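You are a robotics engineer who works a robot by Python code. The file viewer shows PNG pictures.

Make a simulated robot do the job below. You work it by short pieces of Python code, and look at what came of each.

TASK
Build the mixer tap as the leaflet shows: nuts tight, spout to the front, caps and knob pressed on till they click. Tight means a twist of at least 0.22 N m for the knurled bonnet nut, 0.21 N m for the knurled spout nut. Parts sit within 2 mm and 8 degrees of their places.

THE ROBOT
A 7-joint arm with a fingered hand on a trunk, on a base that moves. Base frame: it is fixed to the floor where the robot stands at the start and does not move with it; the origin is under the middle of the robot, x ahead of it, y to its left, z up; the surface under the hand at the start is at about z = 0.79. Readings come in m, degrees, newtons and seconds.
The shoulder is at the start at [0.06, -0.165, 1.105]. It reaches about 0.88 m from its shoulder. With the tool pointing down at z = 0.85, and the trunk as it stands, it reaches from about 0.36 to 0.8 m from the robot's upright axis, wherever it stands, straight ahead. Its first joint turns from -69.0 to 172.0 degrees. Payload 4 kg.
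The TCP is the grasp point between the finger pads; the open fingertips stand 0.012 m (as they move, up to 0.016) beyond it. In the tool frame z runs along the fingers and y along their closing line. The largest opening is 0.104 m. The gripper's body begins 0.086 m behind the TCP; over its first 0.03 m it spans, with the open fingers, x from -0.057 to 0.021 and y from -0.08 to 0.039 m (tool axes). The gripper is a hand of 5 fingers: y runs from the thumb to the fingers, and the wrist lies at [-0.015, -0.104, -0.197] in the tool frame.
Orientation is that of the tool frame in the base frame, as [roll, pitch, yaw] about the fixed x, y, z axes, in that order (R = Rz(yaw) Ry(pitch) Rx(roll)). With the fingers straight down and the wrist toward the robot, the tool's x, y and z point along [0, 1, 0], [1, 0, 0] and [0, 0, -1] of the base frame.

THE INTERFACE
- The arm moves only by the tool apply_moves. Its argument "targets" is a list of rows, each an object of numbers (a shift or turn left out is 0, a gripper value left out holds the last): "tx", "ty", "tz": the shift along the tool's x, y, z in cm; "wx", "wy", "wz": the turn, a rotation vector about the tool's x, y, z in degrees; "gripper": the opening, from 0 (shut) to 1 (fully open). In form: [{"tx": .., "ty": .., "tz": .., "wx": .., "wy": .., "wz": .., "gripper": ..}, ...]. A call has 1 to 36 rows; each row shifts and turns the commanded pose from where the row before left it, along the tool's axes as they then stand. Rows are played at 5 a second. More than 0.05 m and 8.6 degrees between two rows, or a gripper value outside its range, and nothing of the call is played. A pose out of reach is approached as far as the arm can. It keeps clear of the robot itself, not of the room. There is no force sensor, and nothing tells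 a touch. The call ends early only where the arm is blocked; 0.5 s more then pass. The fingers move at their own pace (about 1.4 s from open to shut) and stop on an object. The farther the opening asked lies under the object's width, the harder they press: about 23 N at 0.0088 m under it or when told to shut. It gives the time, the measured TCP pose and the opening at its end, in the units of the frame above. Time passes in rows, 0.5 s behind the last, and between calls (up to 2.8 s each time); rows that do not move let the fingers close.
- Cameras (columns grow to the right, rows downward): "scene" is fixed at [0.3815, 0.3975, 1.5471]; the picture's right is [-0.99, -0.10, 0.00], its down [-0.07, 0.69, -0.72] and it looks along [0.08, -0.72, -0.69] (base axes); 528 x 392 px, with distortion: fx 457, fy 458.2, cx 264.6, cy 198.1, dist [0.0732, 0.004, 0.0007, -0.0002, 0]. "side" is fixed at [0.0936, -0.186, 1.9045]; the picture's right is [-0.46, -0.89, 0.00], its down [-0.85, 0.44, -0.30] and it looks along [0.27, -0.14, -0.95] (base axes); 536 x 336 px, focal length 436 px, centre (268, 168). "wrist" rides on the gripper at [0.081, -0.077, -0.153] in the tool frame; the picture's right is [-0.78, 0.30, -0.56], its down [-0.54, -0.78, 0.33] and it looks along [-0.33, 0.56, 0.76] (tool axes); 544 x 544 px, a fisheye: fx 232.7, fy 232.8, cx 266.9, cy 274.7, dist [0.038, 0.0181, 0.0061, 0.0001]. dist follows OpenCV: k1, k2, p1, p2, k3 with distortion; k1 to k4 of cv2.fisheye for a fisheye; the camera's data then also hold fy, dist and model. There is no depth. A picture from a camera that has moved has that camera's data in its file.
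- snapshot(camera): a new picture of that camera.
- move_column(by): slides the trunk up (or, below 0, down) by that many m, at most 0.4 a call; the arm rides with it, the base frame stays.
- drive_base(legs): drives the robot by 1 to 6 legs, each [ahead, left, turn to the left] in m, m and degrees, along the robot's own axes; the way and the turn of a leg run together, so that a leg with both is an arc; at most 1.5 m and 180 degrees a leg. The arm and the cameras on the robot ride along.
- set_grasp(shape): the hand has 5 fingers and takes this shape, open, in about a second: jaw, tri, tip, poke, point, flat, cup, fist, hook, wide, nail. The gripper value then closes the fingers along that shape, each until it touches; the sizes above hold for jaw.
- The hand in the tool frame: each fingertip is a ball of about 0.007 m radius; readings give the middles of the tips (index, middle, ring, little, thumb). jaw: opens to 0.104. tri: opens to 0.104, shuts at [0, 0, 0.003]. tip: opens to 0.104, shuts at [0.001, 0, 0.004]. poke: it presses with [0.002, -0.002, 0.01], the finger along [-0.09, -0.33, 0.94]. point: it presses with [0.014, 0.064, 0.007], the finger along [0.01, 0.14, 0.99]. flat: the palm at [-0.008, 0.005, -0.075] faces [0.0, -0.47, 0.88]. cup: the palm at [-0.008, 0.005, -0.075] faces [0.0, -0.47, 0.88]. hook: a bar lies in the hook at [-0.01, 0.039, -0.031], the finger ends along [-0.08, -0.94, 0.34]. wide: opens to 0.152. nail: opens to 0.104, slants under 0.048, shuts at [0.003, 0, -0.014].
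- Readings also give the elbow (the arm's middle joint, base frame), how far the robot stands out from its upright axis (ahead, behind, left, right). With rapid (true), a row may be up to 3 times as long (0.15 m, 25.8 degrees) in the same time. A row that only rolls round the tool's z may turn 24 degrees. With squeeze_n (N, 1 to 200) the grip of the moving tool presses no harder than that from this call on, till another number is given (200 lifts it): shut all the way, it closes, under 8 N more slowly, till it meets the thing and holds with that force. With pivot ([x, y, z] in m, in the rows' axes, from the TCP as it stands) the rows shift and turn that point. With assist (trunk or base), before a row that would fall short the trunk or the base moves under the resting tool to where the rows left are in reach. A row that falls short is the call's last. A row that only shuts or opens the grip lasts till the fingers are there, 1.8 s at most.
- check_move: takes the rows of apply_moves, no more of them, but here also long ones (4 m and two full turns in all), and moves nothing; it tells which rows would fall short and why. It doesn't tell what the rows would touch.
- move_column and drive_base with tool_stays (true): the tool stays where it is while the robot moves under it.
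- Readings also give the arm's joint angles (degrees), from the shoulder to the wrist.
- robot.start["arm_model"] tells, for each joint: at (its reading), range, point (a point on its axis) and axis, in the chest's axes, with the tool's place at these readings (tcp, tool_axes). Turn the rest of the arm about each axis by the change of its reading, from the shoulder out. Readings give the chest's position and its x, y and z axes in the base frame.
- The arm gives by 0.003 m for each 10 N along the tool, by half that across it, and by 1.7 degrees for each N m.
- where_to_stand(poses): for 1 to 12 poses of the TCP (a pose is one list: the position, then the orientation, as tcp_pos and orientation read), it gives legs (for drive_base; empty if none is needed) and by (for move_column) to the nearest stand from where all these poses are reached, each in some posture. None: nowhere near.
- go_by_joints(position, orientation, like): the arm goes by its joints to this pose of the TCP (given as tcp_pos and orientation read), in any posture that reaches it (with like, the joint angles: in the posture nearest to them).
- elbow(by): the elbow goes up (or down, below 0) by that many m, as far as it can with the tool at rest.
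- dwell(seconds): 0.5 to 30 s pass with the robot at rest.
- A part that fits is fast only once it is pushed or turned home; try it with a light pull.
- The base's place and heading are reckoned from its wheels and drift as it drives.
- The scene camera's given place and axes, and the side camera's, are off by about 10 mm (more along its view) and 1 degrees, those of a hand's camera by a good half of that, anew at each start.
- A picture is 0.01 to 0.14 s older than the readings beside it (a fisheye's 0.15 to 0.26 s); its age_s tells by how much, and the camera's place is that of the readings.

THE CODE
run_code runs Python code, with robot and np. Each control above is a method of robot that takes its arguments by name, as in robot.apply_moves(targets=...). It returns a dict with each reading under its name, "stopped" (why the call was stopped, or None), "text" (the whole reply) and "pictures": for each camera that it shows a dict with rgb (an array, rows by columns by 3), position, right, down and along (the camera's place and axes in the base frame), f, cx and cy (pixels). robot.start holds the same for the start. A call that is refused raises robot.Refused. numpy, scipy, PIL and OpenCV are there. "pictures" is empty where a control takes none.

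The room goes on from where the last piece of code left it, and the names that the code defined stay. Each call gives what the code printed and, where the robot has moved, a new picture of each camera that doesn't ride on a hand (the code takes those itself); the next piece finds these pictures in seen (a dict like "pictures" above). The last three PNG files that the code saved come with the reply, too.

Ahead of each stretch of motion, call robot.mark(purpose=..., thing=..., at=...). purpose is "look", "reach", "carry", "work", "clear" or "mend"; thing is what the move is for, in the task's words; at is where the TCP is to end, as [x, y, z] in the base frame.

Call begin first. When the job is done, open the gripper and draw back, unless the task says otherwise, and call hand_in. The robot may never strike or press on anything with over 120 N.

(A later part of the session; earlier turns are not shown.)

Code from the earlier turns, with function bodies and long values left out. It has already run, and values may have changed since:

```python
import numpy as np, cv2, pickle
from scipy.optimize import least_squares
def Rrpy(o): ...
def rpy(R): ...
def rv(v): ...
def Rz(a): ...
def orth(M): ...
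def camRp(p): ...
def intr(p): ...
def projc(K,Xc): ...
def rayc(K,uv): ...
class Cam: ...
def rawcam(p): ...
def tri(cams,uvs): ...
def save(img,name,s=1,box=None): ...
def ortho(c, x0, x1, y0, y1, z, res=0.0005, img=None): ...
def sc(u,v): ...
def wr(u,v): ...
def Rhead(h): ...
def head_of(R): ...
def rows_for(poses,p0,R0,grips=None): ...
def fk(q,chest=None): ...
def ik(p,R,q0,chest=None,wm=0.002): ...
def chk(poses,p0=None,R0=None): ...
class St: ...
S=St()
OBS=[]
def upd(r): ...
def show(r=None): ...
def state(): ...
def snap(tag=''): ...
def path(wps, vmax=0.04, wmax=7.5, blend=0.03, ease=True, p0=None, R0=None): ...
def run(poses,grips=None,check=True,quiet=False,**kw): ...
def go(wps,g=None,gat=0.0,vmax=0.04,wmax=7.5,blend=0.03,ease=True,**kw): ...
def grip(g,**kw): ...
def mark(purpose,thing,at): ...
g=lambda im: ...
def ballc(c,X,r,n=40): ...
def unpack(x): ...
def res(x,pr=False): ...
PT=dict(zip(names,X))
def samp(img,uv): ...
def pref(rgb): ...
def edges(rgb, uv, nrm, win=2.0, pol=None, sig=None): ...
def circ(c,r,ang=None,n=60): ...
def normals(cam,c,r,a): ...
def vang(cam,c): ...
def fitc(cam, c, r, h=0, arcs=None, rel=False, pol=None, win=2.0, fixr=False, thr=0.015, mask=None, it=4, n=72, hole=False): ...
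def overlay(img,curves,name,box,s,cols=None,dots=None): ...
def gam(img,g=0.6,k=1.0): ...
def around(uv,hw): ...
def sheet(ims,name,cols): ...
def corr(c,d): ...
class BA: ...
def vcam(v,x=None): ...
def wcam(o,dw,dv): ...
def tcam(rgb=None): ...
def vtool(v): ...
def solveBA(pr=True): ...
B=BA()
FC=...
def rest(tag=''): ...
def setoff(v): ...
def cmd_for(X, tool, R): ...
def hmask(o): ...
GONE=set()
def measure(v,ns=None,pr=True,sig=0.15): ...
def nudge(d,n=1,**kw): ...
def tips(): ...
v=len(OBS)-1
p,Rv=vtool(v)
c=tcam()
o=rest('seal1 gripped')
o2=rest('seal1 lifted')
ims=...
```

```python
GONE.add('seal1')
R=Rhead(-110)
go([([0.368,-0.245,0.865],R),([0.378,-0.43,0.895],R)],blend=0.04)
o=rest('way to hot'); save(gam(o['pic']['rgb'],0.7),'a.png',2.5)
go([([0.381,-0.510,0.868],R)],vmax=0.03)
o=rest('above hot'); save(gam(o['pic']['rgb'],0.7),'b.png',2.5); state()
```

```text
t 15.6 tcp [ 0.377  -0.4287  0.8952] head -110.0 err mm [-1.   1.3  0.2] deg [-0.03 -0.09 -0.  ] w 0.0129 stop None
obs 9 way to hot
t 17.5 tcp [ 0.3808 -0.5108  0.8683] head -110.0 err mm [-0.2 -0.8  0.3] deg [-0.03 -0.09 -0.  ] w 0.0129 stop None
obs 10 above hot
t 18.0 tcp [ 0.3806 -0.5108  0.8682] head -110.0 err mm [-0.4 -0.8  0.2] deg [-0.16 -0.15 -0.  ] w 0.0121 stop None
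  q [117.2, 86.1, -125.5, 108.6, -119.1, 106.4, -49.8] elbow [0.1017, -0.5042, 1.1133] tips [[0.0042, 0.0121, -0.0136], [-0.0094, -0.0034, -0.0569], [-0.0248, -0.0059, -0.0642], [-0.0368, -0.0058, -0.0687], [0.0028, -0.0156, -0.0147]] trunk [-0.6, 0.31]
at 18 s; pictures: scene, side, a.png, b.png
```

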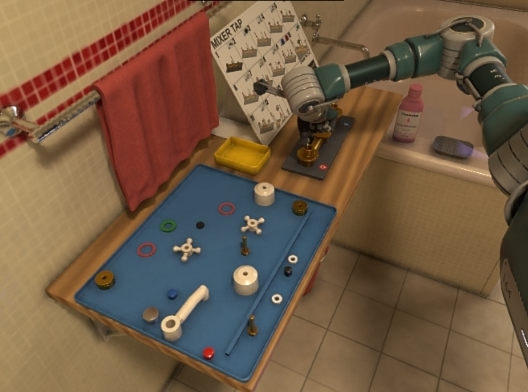

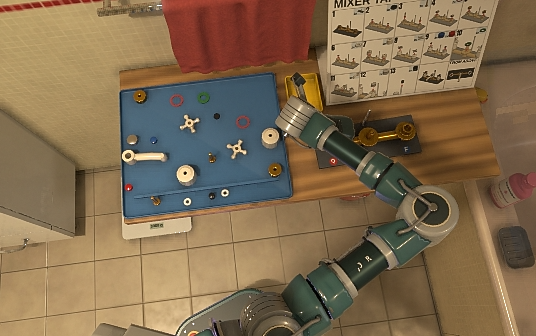

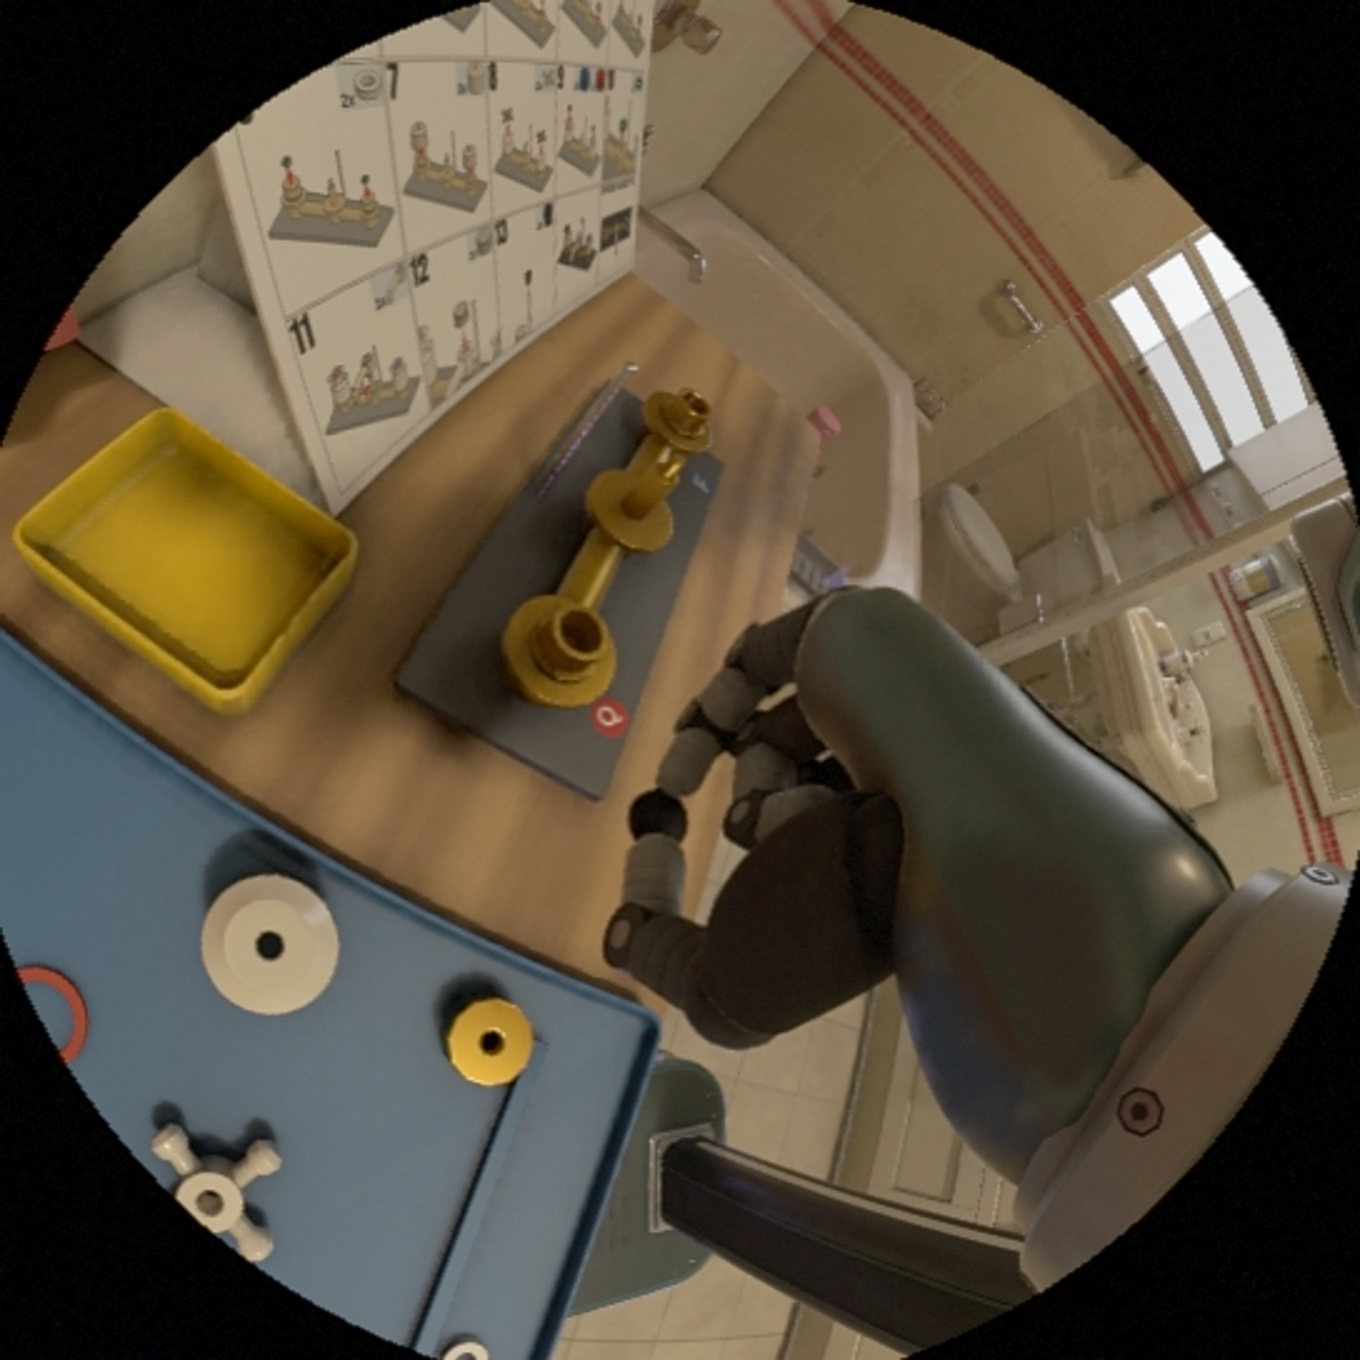

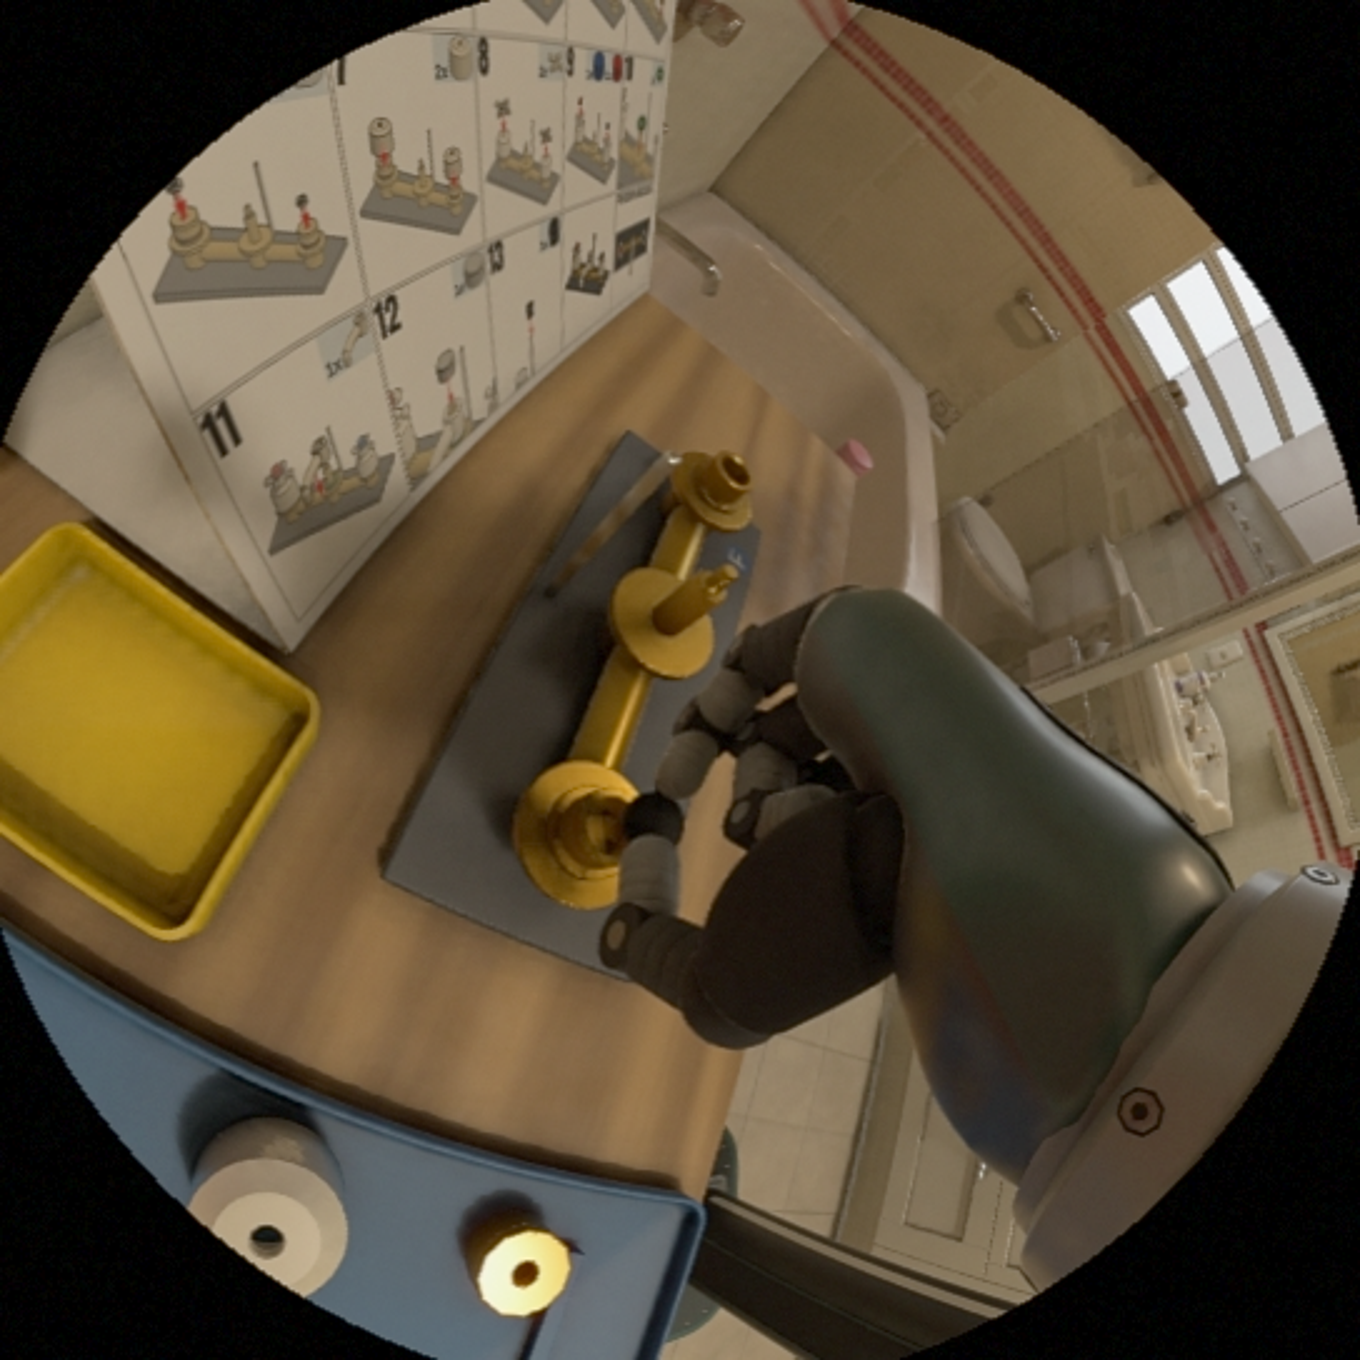

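```python
for v in (8,9,10): measure(v)
solveBA()
a=overlay(gam(OBS[9]['pic']['rgb'],0.7),[],None,(190,135,300,305),7)
b=overlay(gam(OBS[10]['pic']['rgb'],0.7),[],None,(195,165,315,375),6)
sheet([a,b],'a.png',2)
sheet([overlay(gam(OBS[k]['pic']['rgb'],0.55),[],None,(200,290,290,380),8) for k in (9,10)],'b.png',2)
```

```text
8 measured {'wash1': [-0.9, 0.7], 'wash2': [-0.4, -0.5], 'ring2': [-0.9, -1.6], 'nutB': [-0.1, -1.2], 'shroud2': [-0.5, -1.6], 'cross2': [-1.0, -1.5], 'C': [0.3, -0.5]}
9 measured {'nutB': [-0.2, 0.3], 'shroud2': [-0.6, -1.0], 'cross2': [-0.6, 1.0], 'C': [-0.2, -0.0]}
10 measured {'nutB': [1.1, 0.7], 'shroud2': [1.0, 0.3]}
dw [ 6.5814 -4.7064 19.2105] [ 0.2701 -0.2281 -0.2273] cam in tool [ 0.0725 -0.0607 -0.1436] tips rms 0.34
0 rms 0.24 n 22 true-read [ 0.  -0.3  0.2] [-0.01  0.    0.05] true-cmd [ 0.  -0.3  0.2] [-0.01  0.    0.05] [('hot', [1.1, -0.2]), ('rodtop', [-0.8, 0.0])]
1 rms 0.14 n 16 true-read [ 0.5 -0.9 -0.9] [-0.04  0.17 -0.03] true-cmd [-0.3  0.6  0. ] [-0.02  0.03 -0.13] []
2 rms 0.36 n 16 true-read [ 2.5 -0.7  3.4] [0.08 0.34 1.09] true-cmd [0.8 2.3 6. ] [-0.09  0.21  1.19] [('hot', [-0.2, 1.1]), ('C', [0.8, 1.3])]
4 rms 0.39 n 12 true-read [ 0.4  0.2 -0.2] [-0.03 -0.03 -0.02] true-cmd [0.5 1.3 1.2] [-0.16 -0.09 -0.02] [('ring2', [-0.9, -1.1]), ('knob', [-0.7, -0.1]), ('C', [0.6, 0.8])]
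S rms 0.17 []
D rms 0.23 [('knob', [-0.8, -0.2]), ('cold', [0.1, 0.7])]
5 rms 0.08 n 8 true-read [-0.1  0.1 -0.2] [-0.02 -0.03  0.04] true-cmd [-0.9  2.1  1.9] [-0.15 -0.09  0.04] []
6 rms 0.07 n 7 true-read [-0.  -0.1  1.4] [ 0.06 -0.01 -0.01] true-cmd [-0.7  1.4  3.7] [-0.19 -0.13 -0.01] []
8 rms 0.08 n 7 true-read [-0.6  0.2 -0.7] [ 0.01 -0.    0.03] true-cmd [-0.6  1.5  0.8] [-0.15 -0.15  0.03] []
9 rms 0.06 n 4 true-read [-0.4  0.3 -0.2] [-0.07  0.03 -0.01] true-cmd [-1.9  1.3 -0. ] [-0.24 -0.12 -0.01] []
10 rms 0.04 n 2 true-read [ 0.5 -0.4 -0.1] [ 0.02  0.03 -0.09] true-cmd [ 0.1 -1.2  0.1] [-0.15 -0.13 -0.09] []
at 18 s; pictures: a.png, b.png
```

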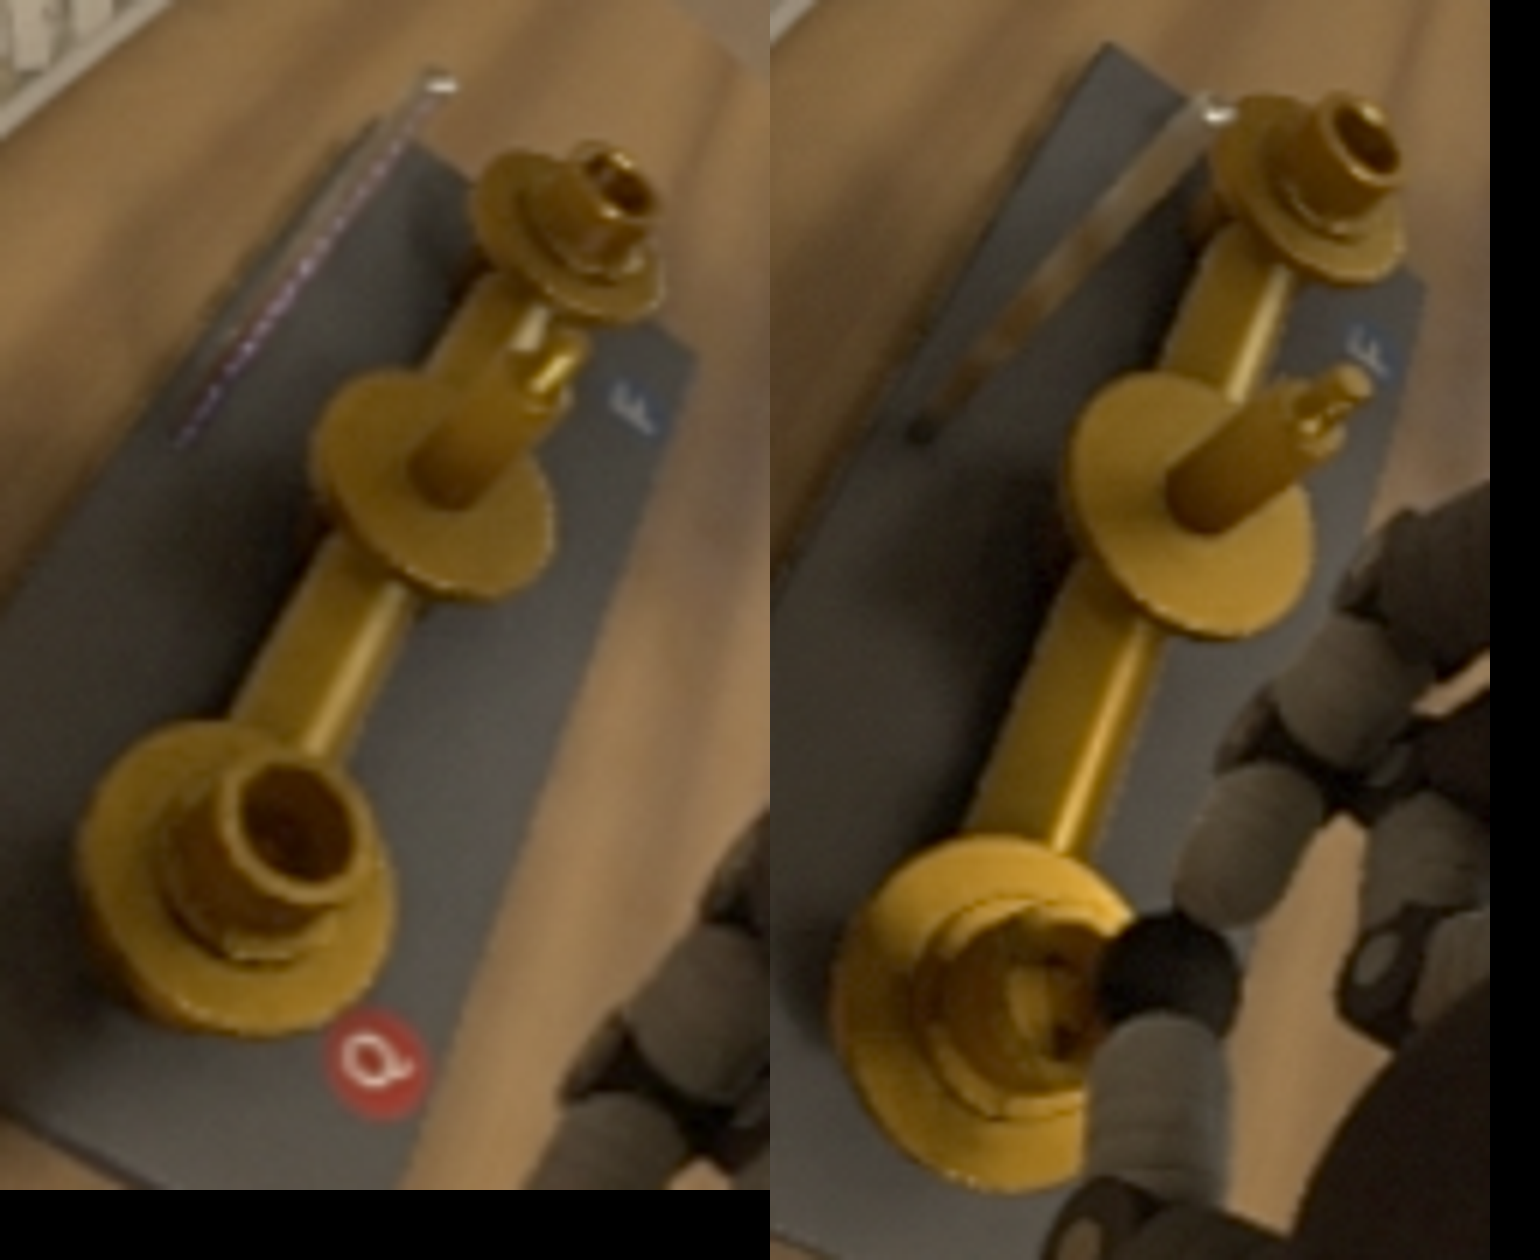

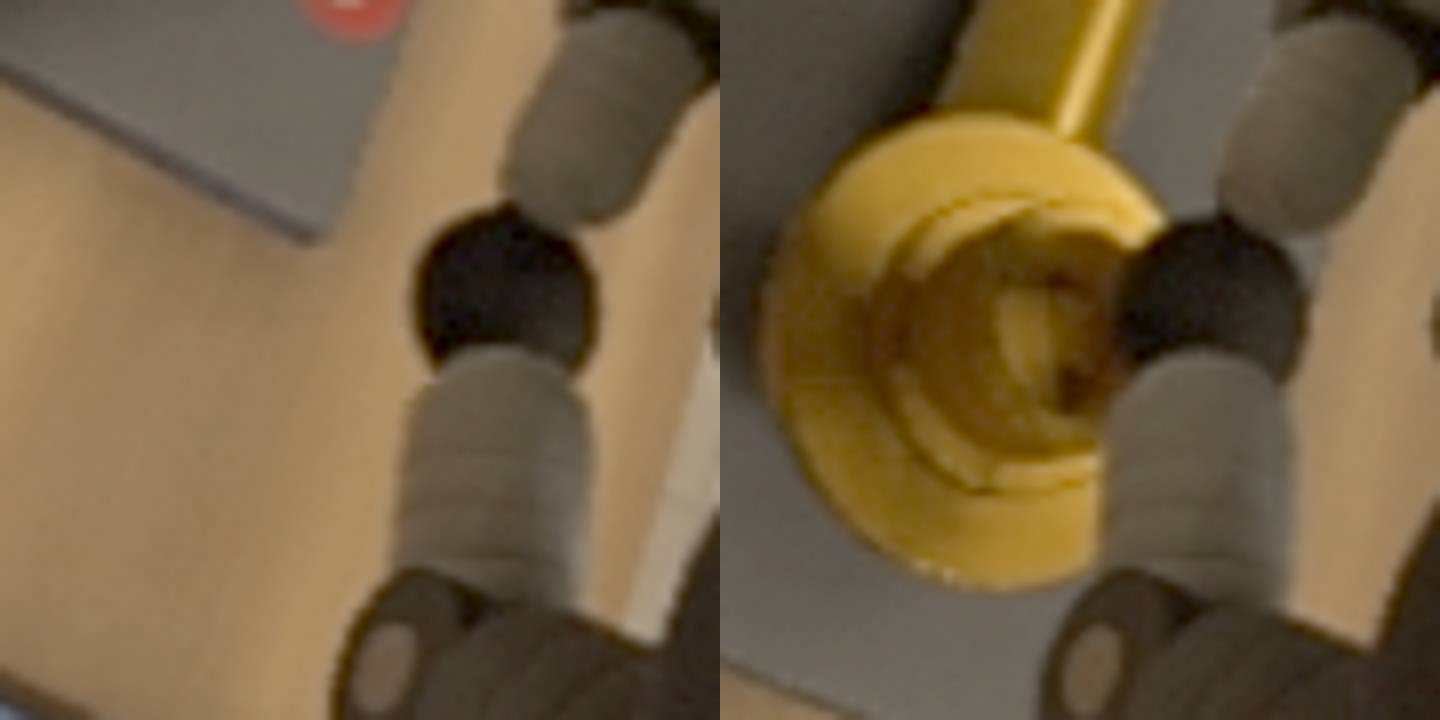

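```python
def A9(x,y): return (190+(x+.5)/7-.5,135+(y+.5)/7-.5)
def A10(x,y): return (195+(x-770+.5)/6-.5,165+(y+.5)/6-.5)
c9,c10=vcam(9),vcam(10)
for n,a,b in [('hotfl',(237,877),(1000,1013)),('midfl',(432,487),(1190,505)),('coldfl',(568,237),(1308,190)),('cold',(620,182),(1365,137)),('spig',(572,342),(1352,381)),('rodtop',(440,82),(1216,109)),('rodbot',(180,442),(921,434)),('F',(638,410),(1368,357))]:
    X,e=tri([c9,c10],[A9(*a),A10(*b)]); print(n,X,e)
    if n not in PT: PT[n]=X
CH=[-0.6,-0.2,0.8]
for n in('hotfl','midfl','coldfl'): FC[n]=(0.0262,0.003,CH)
ims=[]
for v in (9,10,8,4,2):
    c=vcam(v); m=hmask(OBS[v])
    for n in('hotfl','midfl','coldfl'):
        r=0.0262 if n!='midfl' else 0.0255
        f=fitc(c,PT[n],r,0.003,pol=CH,win=2.5,mask=m,thr=0.01,it=5)
        print(v,n,f['c'],'%.2f %.2f %.2f'%(f['r']*1000,f['rms'],f['frac']))
        ims.append(overlay(gam(c.rgb,0.7),[f['curve']],None,around(f['uv'],36),4,dots=f['E']))
sheet(ims,'a.png',5)
```

```text
hotfl [ 0.3836 -0.5134  0.8283] [array([-0.1,  0. ]), array([ 0.2, -0. ])]
midfl [ 0.3531 -0.6084  0.828 ] [array([ 0.2, -0.1]), array([-0.3,  0.1])]
coldfl [ 0.3241 -0.701   0.8299] [array([-0.2,  0.1]), array([ 0.2, -0.1])]
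cold [ 0.3222 -0.7041  0.8483] [array([-0.2,  0.1]), array([ 0.2, -0.1])]
spig [ 0.3519 -0.6097  0.8734] [array([ 0.1, -0.1]), array([-0.2,  0.1])]
rodtop [ 0.3951 -0.6236  0.8988] [array([-0.,  0.]), array([ 0., -0.])]
rodbot [ 0.3932 -0.6291  0.7917] [array([ 0.4, -0.1]), array([-0.5,  0.1])]
F [ 0.2843 -0.688   0.8022] [array([-0.4,  0.2]), array([ 0.5, -0.2])]
9 hotfl [ 0.3824 -0.5145  0.8283] 25.86 0.25 0.78
9 midfl [ 0.3519 -0.6104  0.828 ] 25.74 0.24 0.74
9 coldfl [ 0.3244 -0.701   0.8299] 25.60 0.26 0.47
10 hotfl [ 0.3825 -0.514   0.8283] 25.94 0.29 0.53
10 midfl [ 0.3514 -0.6102  0.828 ] 25.56 0.29 0.81
10 coldfl [ 0.3218 -0.7026  0.8299] 24.47 0.22 0.56
8 hotfl [ 0.3838 -0.5108  0.8283] 26.20 0.28 0.64
8 midfl [ 0.3536 -0.6067  0.828 ] 25.72 0.25 0.71
8 coldfl [ 0.3231 -0.704   0.8299] 39.80 0.27 0.32
4 hotfl [ 0.3832 -0.5123  0.8283] 26.62 0.34 0.74
4 midfl [ 0.3531 -0.6082  0.828 ] 25.91 0.25 0.76
4 coldfl [ 0.2803 -0.7014  0.8299] 51.13 0.25 0.32
2 hotfl [ 0.3836 -0.5123  0.8283] 26.25 0.30 0.78
2 midfl [ 0.3531 -0.6079  0.828 ] 26.11 0.23 0.78
2 coldfl [ 0.3225 -0.7033  0.8299] 34.94 0.22 0.29
at 18 s; pictures: a.png
```

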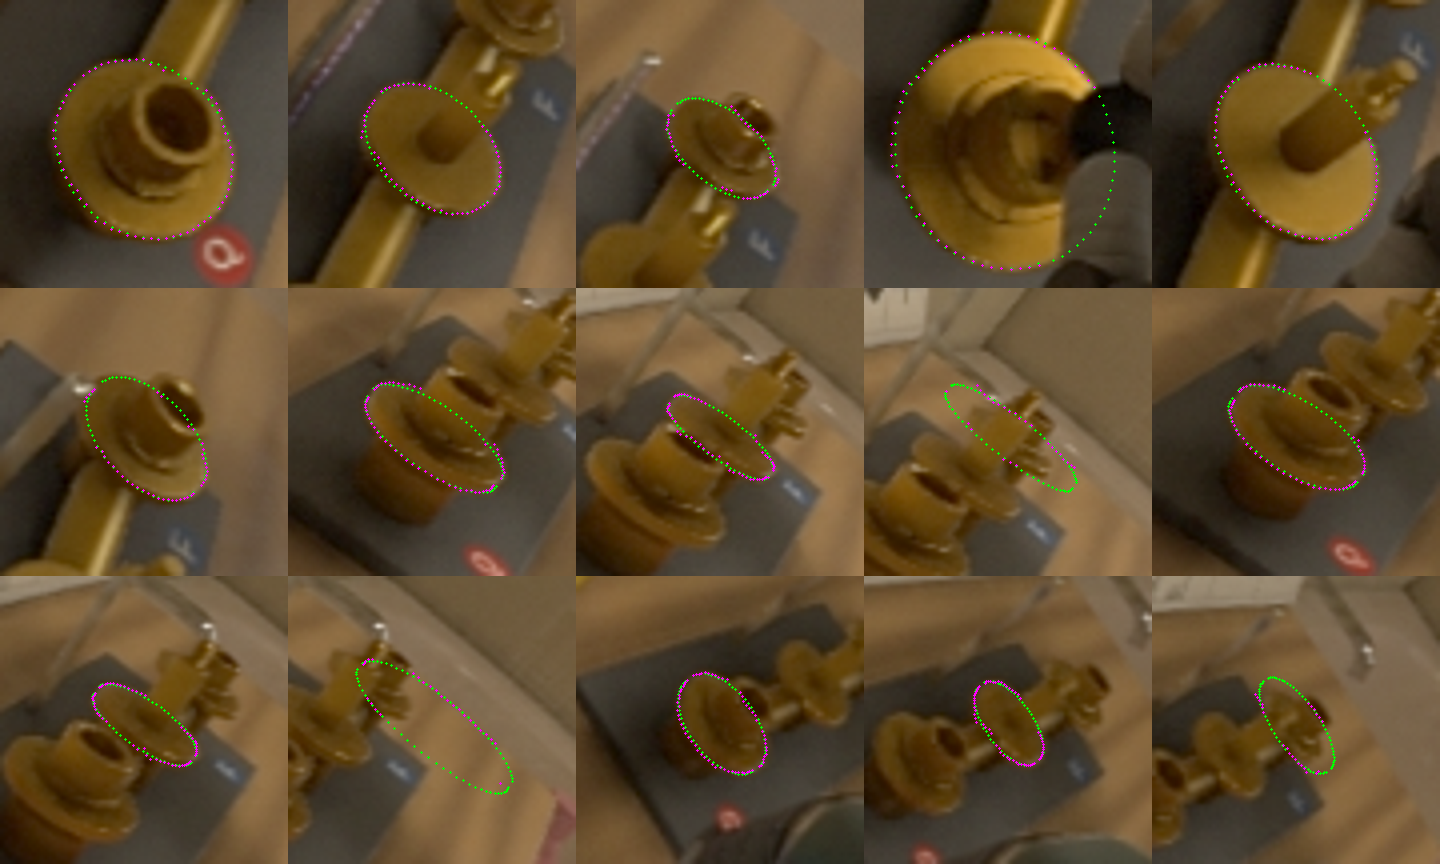

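```python
BR=[-0.75,-0.55,0.35]
ims=[]
FC['hotfl']=(0.0258,0,BR); FC['midfl']=(0.0256,0,BR); FC['coldfl']=(0.0258,0,BR)
for n in('hotfl','midfl','coldfl'): PT[n][2]=0.830
PT['hotfl'][:2]=[0.3835,-0.5125]; PT['midfl'][:2]=[0.353,-0.608]; PT['coldfl'][:2]=[0.3225,-0.7035]
for v,ns in {9:('hotfl','midfl','coldfl'),10:('hotfl','midfl','coldfl'),8:('hotfl',),4:('hotfl',),5:('hotfl',),2:('hotfl','midfl'),0:('hotfl','midfl'),'S':('hotfl','midfl'),'D':('coldfl',)}.items():
    c=vcam(v); m=hmask(OBS[v]) if v not in('S','D') else None
    for n in ns:
        f=fitc(c,PT[n],FC[n][0],0,pol=BR,win=1.5,mask=m,thr=0.01,it=5,fixr=False)
        print(v,n,f['c'],'%.2f %.2f %.2f'%(f['r']*1000,f['rms'],f['frac']))
        B.M[v][n]=(*f['uv'],0.2 if v in(9,10) and n!='coldfl' else 0.35)
        ims.append(overlay(gam(c.rgb,0.7),[f['curve']],None,around(f['uv'],34),4))
for v,n in [(9,'hot'),(9,'cold'),(10,'cold'),(4,'hot'),(5,'hot'),(8,'hot'),(2,'hot')]:
    c=vcam(v)
    f=fitc(c,PT[n],0.0098,0,pol=[0.8,0.6,0],win=1.2,thr=0.005,it=5)
    print(v,n,f['c'],'%.2f %.2f %.2f'%(f['r']*1000,f['rms'],f['frac'])); B.M[v][n]=(*f['uv'],0.2)
    ims.append(overlay(gam(c.rgb,0.7),[f['curve']],None,around(f['uv'],17),8))
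sheet(ims,'a.png',6)
B.M[9]['spig']=(*A9(572,342),0.5);B.M[10]['spig']=(*A10(1352,381),0.5);B.M[9]['rodtop']=(*A9(440,82),0.4);B.M[10]['rodtop']=(*A10(1216,109),0.4)
B.M[4]['C']=(*B.M[4]['C'][:2],2.0); B.M[4]['ring2']=(*B.M[4]['ring2'][:2],2.0)
solveBA()
for n in ('hot','hotfl','midfl','spig','cold','coldfl','rodtop','C','F'): print(n,PT[n])
```

```text
9 hotfl [ 0.3827 -0.5139  0.83  ] 26.07 0.21 0.81
9 midfl [ 0.3524 -0.6091  0.83  ] 26.08 0.23 0.83
9 coldfl [ 0.3233 -0.7056  0.83  ] 28.30 0.18 0.51
10 hotfl [ 0.3824 -0.5137  0.83  ] 25.89 0.20 0.58
10 midfl [ 0.3524 -0.609   0.83  ] 25.90 0.20 0.88
10 coldfl [ 0.3229 -0.7047  0.83  ] 27.01 0.20 0.51
8 hotfl [ 0.383  -0.5134  0.83  ] 26.54 0.20 0.54
4 hotfl [ 0.3824 -0.5147  0.83  ] 26.59 0.19 0.49
5 hotfl [ 0.3827 -0.5146  0.83  ] 26.50 0.15 0.50
2 hotfl [ 0.3832 -0.5132  0.83  ] 26.85 0.24 0.57
2 midfl [ 0.3533 -0.6071  0.83  ] 27.07 0.30 0.72
0 hotfl [ 0.3826 -0.5137  0.83  ] 26.82 0.26 0.79
0 midfl [ 0.352  -0.6092  0.83  ] 26.70 0.19 0.79
S hotfl [ 0.3833 -0.5114  0.83  ] 27.06 0.30 0.76
S midfl [ 0.3521 -0.6094  0.83  ] 26.49 0.22 0.76
D coldfl [ 0.3213 -0.7046  0.83  ] 26.36 0.22 0.89
9 hot [ 0.3829 -0.5134  0.8489] 9.59 0.18 1.00
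9 cold [ 0.3221 -0.7035  0.8481] 9.12 0.23 0.97
10 cold [ 0.3222 -0.703   0.8481] 9.14 0.21 0.99
4 hot [ 0.3831 -0.5116  0.8489] 8.65 0.10 1.00
5 hot [ 0.3834 -0.5106  0.8489] 8.48 0.19 0.96
8 hot [ 0.3831 -0.5106  0.8489] 8.51 0.17 0.97
2 hot [ 0.3832 -0.5119  0.8489] 8.46 0.17 0.96
dw [ 6.5159 -4.6941 19.1601] [ 0.276  -0.2052 -0.2188] cam in tool [ 0.0725 -0.0608 -0.1436] tips rms 0.34
0 rms 0.29 n 24 true-read [-0.1 -0.3  0.3] [-0.01  0.    0.04] true-cmd [-0.1 -0.3  0.3] [-0.01  0.    0.04] [('hot', [1.6, 0.3])]
1 rms 0.14 n 16 true-read [ 0.5 -0.8 -0.8] [-0.04  0.17 -0.05] true-cmd [-0.3  0.7  0.1] [-0.03  0.03 -0.15] []
2 rms 0.29 n 18 true-read [ 2.5 -0.6  3.4] [0.03 0.33 1.07] true-cmd [0.8 2.4 6. ] [-0.15  0.2   1.17] [('C', [0.7, 1.3])]
4 rms 0.40 n 13 true-read [ 0.4  0.2 -0.2] [-0.01 -0.   -0.03] true-cmd [0.5 1.3 1.2] [-0.14 -0.06 -0.03] [('ring2', [-0.9, -1.2]), ('knob', [-0.7, -0.1]), ('C', [0.6, 0.8])]
S rms 0.17 []
D rms 0.31 [('knob', [-0.8, -0.2]), ('cold', [-0.2, 1.3])]
5 rms 0.07 n 10 true-read [-0.1  0.1 -0.2] [-0.02 -0.05  0.02] true-cmd [-0.9  2.   1.8] [-0.15 -0.11  0.02] []
6 rms 0.08 n 7 true-read [-0.  -0.1  1.4] [ 0.06 -0.03 -0.02] true-cmd [-0.7  1.4  3.7] [-0.2  -0.15 -0.02] []
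8 rms 0.09 n 9 true-read [-0.6  0.2 -0.7] [ 0.   -0.01  0.02] true-cmd [-0.6  1.5  0.8] [-0.16 -0.16  0.02] []
9 rms 0.11 n 11 true-read [-0.4  0.4 -0.3] [-0.05  0.05 -0.02] true-cmd [-1.9  1.4 -0.1] [-0.21 -0.1  -0.02] []
10 rms 0.07 n 8 true-read [ 0.6 -0.3 -0.1] [-0.01  0.04 -0.03] true-cmd [ 0.2 -1.1  0.1] [-0.18 -0.11 -0.03] []
hot [ 0.3826 -0.5137  0.848 ]
hotfl [ 0.3827 -0.5136  0.8303]
midfl [ 0.3521 -0.6095  0.8295]
spig [ 0.3514 -0.6105  0.8728]
cold [ 0.3215 -0.7046  0.8474]
coldfl [ 0.3223 -0.7062  0.8291]
rodtop [ 0.3954 -0.6231  0.8991]
C [ 0.3424 -0.501   0.8002]
F [ 0.2824 -0.6925  0.8001]
at 18 s; pictures: a.png
```

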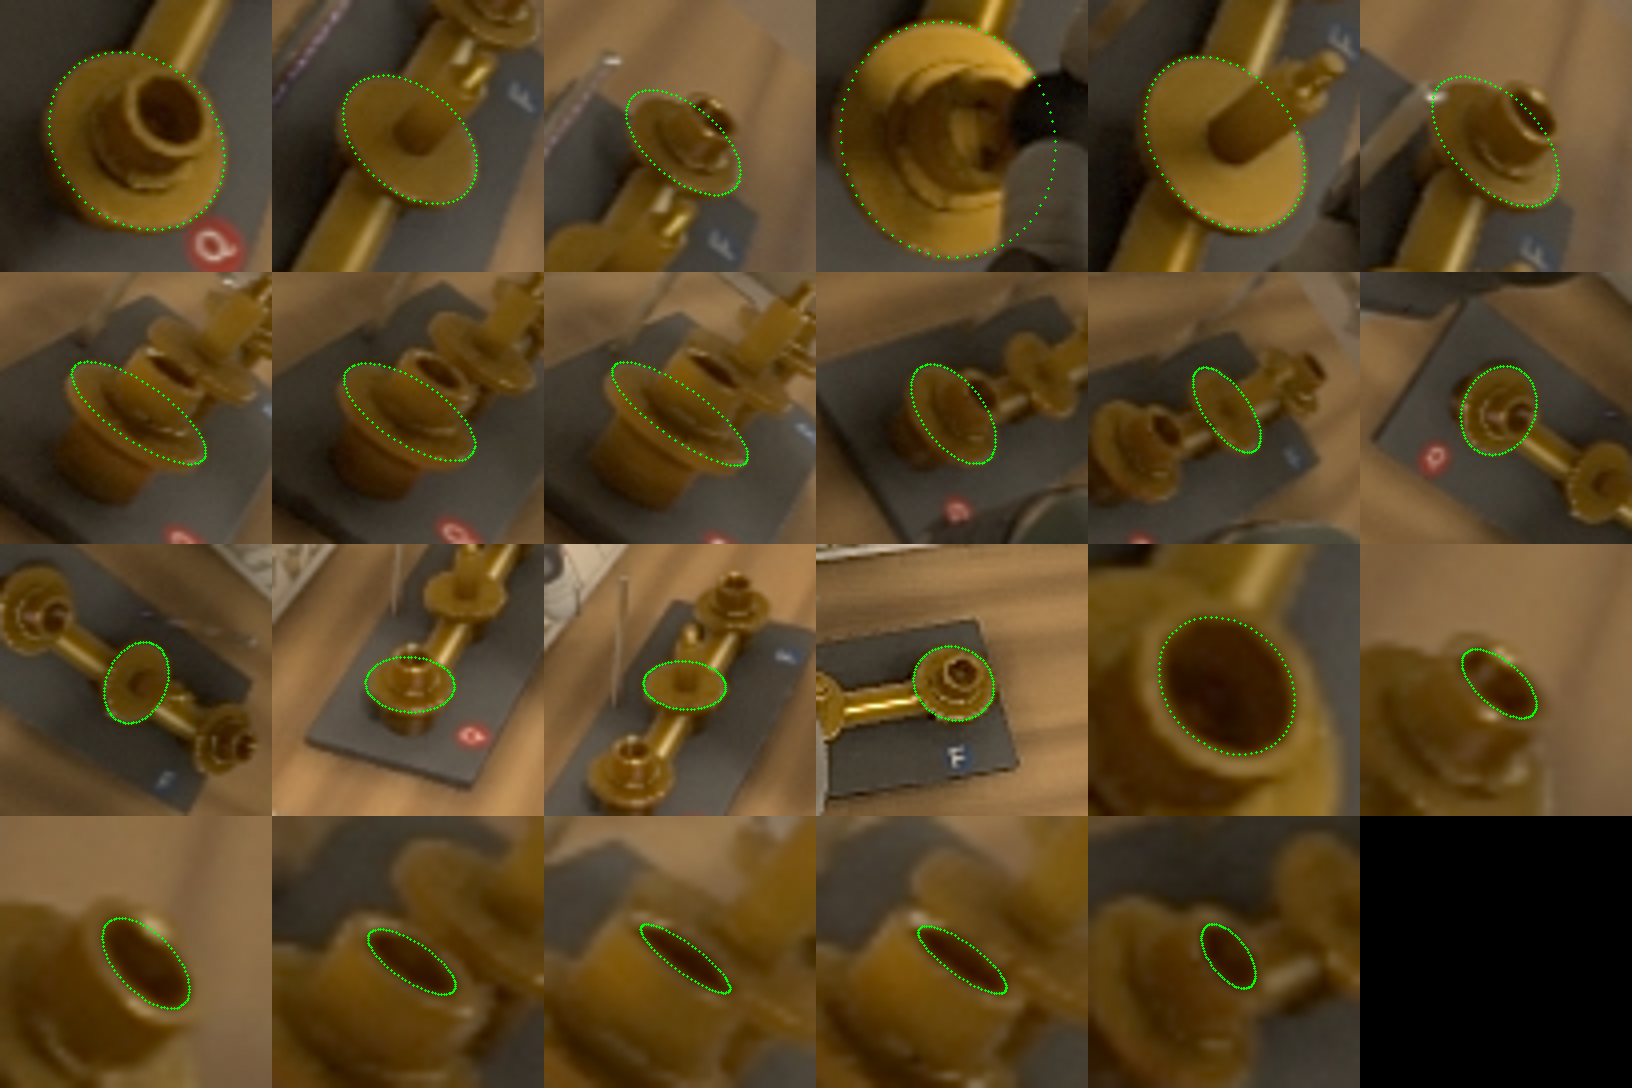

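```python
def toolworld(rgb):  # camera in a frame with z up (tool frame turned), so that fitc can be used
    c=tcam(rgb); F=np.diag([1,-1,-1.]); return Cam(c.K,F@c.R,F@c.p,rgb),F
def hull_fit(cam,c0,r,h,mask=None,pol=None,win=2.0,thr=0.01,free=(0,1),tilt0=(0,0),n=90,arcs=None,prior=None):
    # silhouette of a tilted short cylinder; parameters: dx,dy,dz,rx,ry,dr
    x=np.array([0,0,0,*tilt0,0.]); a=np.linspace(0,2*np.pi,n,endpoint=False); free=list(free)
    def mod(x,da=0,k=1.0,near=None):
        Rr=rv([x[3]*1e-2,x[4]*1e-2,0]); c=np.array(c0)+x[:3]*1e-3; rad=np.stack([np.cos(a+da),np.sin(a+da),0*a],1)@Rr.T
        if near is None: near=rad@(cam.p-c)>0
        return cam.proj(c+rad*(r+x[5]*1e-3)*k+np.outer(np.where(near,-h/2,h/2),Rr[:,2])),near
    for it in range(5):
        uv,near=mod(x); tg=mod(x,1e-3,1,near)[0]-uv; out=mod(x,0,1.01,near)[0]-uv
        nr=np.stack([tg[:,1],-tg[:,0]],1); nr/=np.linalg.norm(nr,axis=1)[:,None]; nr*=np.sign((nr*out).sum(1))[:,None]
        d,m=edges(cam.rgb,uv,nr,win if it<2 else 1.2,pol); E=uv+d[:,None]*nr; ok=m>thr
        if mask is not None: ok&=~mask[E[:,1].round().astype(int),E[:,0].round().astype(int)]
        def f(y):
            z=x.copy(); z[free]=y; return ((mod(z,0,1,near)[0]-E)*nr).sum(1)[ok]
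        s=least_squares(f,x[free],loss='cauchy',f_scale=0.3); x[free]=s.x
    return dict(c=np.array(c0)+x[:3]*1e-3,tilt=np.degrees(x[3:5]*1e-2),r=r+x[5]*1e-3,curve=mod(x)[0],E=E[ok],rms=float(np.sqrt(np.median(s.fun**2))),n=int(ok.sum()))
ims=[]
for v in (8,9,10):
    c,F=toolworld(OBS[v]['pic']['rgb']); m=hmask(OBS[v])
    for free in [(0,1),(0,1,3,4),(0,1,5)]:
        f=hull_fit(c,F@[0.0032,-0.001,-0.0088],0.0087,0.004,mask=m,pol=[.58,.58,.58],free=free)
        print(v,free,F@f['c']*1000,f['tilt'],'r %.2f rms %.2f'%(f['r']*1000,f['rms']),f['n'])
        ims.append(overlay(gam(c.rgb,0.5),[f['curve']],None,(243,306,283,346),10,dots=f['E']))
sheet(ims,'a.png',3)
```

```text
8 (0, 1) [ 2.4378 -1.0557 -8.8   ] [0. 0.] r 8.70 rms 0.20 43
8 (0, 1, 3, 4) [ 2.4474 -1.2133 -8.8   ] [ 4.1904 -0.7102] r 8.70 rms 0.15 43
8 (0, 1, 5) [ 2.4837 -1.0371 -8.8   ] [0. 0.] r 8.61 rms 0.16 43
9 (0, 1) [ 2.4901 -1.0692 -8.8   ] [0. 0.] r 8.70 rms 0.09 46
9 (0, 1, 3, 4) [ 2.4894 -1.0708 -8.8   ] [-0.1524 -1.0513] r 8.70 rms 0.08 46
9 (0, 1, 5) [ 2.515  -1.0373 -8.8   ] [0. 0.] r 8.66 rms 0.08 46
10 (0, 1) [ 3.4412 -2.3323 -8.8   ] [0. 0.] r 8.70 rms 0.16 42
10 (0, 1, 3, 4) [ 3.5392 -2.6094 -8.8   ] [-8.3345  1.1874] r 8.70 rms 0.12 46
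10 (0, 1, 5) [ 3.4148 -2.5235 -8.8   ] [0. 0.] r 8.84 rms 0.18 43
at 18 s; pictures: a.png
```

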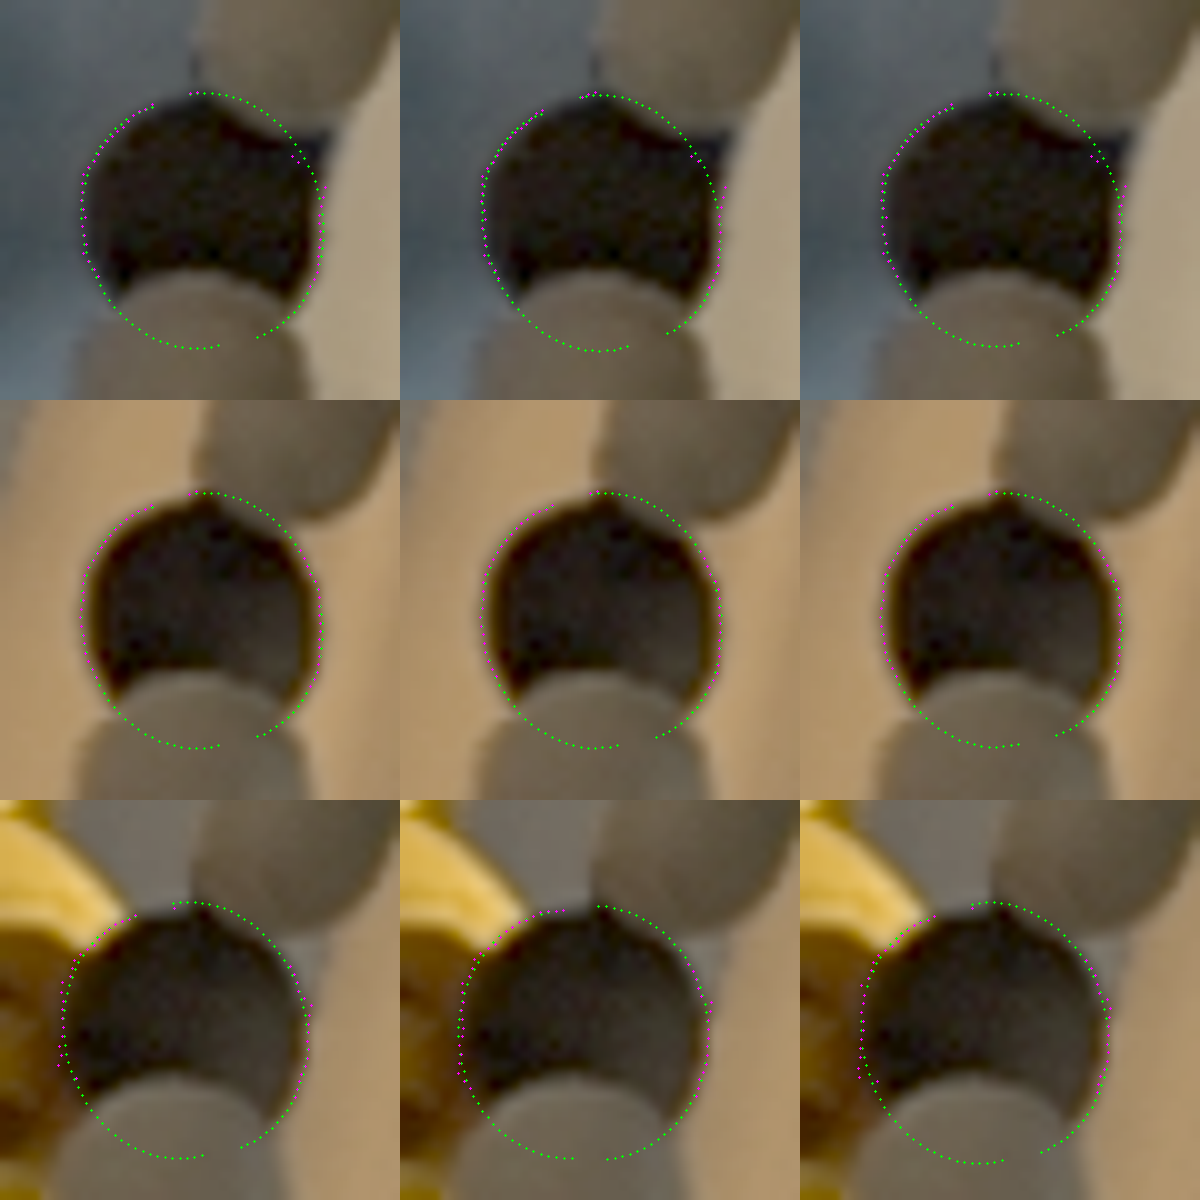

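```python
setoff(10)
HOT=np.array([0.3826,-0.5136]); held=np.array([0.00335,-0.00225,-0.0066])
tgt=cmd_for([*HOT,0.848+0.003],held,R); print(tgt)
mark('carry','seat washer (black seal)',tgt-[0,0,0.003])
go([(tgt+[0,0,0.008],R),(tgt,R)],vmax=0.012,blend=0.004)
o=rest('seal over hot'); state(); v=len(OBS)-1
FC['hot']=(0.0096,0,[0.8,0.6,0]); FC['cold']=FC['hot']
def measure_tap(v,ns=('hotfl','midfl','coldfl'),extra=None,pr=True,minfrac=0.35):
    o=OBS[v]; c=vcam(v); m=hmask(o); B.M.setdefault(v,{}); fs={}
    if extra is not None: m=m|extra
    for n in ns:
        uv=c.proj(PT[n])[0]
        if not(8<uv[0]<536 and 8<uv[1]<536): continue
        f=fitc(c,PT[n],FC[n][0],0,pol=FC[n][2],win=2,mask=m,thr=0.01,it=5,fixr=True)
        if f and f['frac']>minfrac: B.M[v][n]=(*f['uv'],0.2 if f['frac']>0.5 else 0.35); fs[n]=f
        if pr and f: print(n,np.round(f['uv']-uv,2),'%.2f'%f['frac'])
    return fs
for n in('hotfl','midfl','coldfl'): FC[n]=(0.026,0,BR)
fs=measure(v,['nutB','shroud2']); fs.update(measure_tap(v,('hotfl','midfl'))); fs.update(measure(v,['cold']))
def solve_view(v,sp=0.0007,sr=0.0015):
    o=OBS[v]; X=np.array([PT[n] for n in B.M[v]]); U=np.array([m for m in B.M[v].values()])
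    f=lambda d:np.r_[((wcam(o,B.dw,d).proj(X)-U[:,:2])/U[:,2:3]).ravel() if len(X) else [],d[:3]/sp,d[3:]/sr]
    s=least_squares(f,np.zeros(6),x_scale=0.001,loss='soft_l1',f_scale=2); B.dv[v]=s.x; setoff(v)
    print('view',v,'true-read',np.round(s.x[:3]*1000,2),np.round(np.degrees(s.x[3:]),2),'true-cmd',np.round(S.off*1000,2),'res',{n:np.round(e,1).tolist() for n,e in zip(B.M[v],vcam(v).proj(X)-U[:,:2])} if len(X) else '')
solve_view(v)
c,F=toolworld(o['pic']['rgb']); f=hull_fit(c,F@[0.00335,-0.00225,-0.0086],0.0087,0.004,mask=hmask(o),pol=[.58,.58,.58])
p,Rv=vtool(v); hc=F@f['c']; print('held',hc*1000,'world',p+Rv@hc,'off mm',((p+Rv@hc)[:2]-HOT)*1000)
c=vcam(v)
overlay(gam(c.rgb,0.55),[f['curve'],c.proj(circ([*HOT,0.848],0.0096)),c.proj(circ([*HOT,0.848],0.0127))]+[x['curve'] for x in fs.values()],'a.png',(200,270,310,380),11,cols=[(0,255,0),(255,0,0),(255,0,0)]+[(0,255,255)]*9);
```

```text
[ 0.3785 -0.5135  0.8443]
t 19.0 tcp [ 0.378  -0.5139  0.845 ] head -110.1 err mm [-0.5 -0.4  0.7] deg [-0.16 -0.15 -0.1 ] w 0.0121 stop None
obs 11 seal over hot
t 19.5 tcp [ 0.3779 -0.5138  0.8452] head -110.0 err mm [-0.6 -0.3  0.9] deg [-0.13 -0.06 -0.  ] w 0.012 stop None
  q [115.0, 86.3, -126.5, 108.5, -120.1, 103.8, -48.6] elbow [0.1, -0.5019, 1.1071] tips [[0.0042, 0.0121, -0.0136], [-0.0094, -0.0034, -0.0569], [-0.0248, -0.0059, -0.0642], [-0.0368, -0.0058, -0.0687], [0.0028, -0.0156, -0.0147]] trunk [-0.6, 0.31]
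11 measured {}
hotfl [-0.19 -0.81] 0.38
midfl [-0.08 -0.83] 0.71
11 measured {'cold': [-0.1, -0.6]}
view 11 true-read [-0.3   0.61 -0.26] [ 0.    0.   -0.01] true-cmd [-0.86  0.29  0.66] res {'hotfl': [0.0, -0.1], 'midfl': [-0.0, 0.1], 'cold': [0.0, -0.0]}
held [ 3.5849 -2.187  -8.6   ] world [ 0.3817 -0.5123  0.8535] off mm [-0.8921  1.2522]
at 20 s; pictures: scene, side, a.png
```

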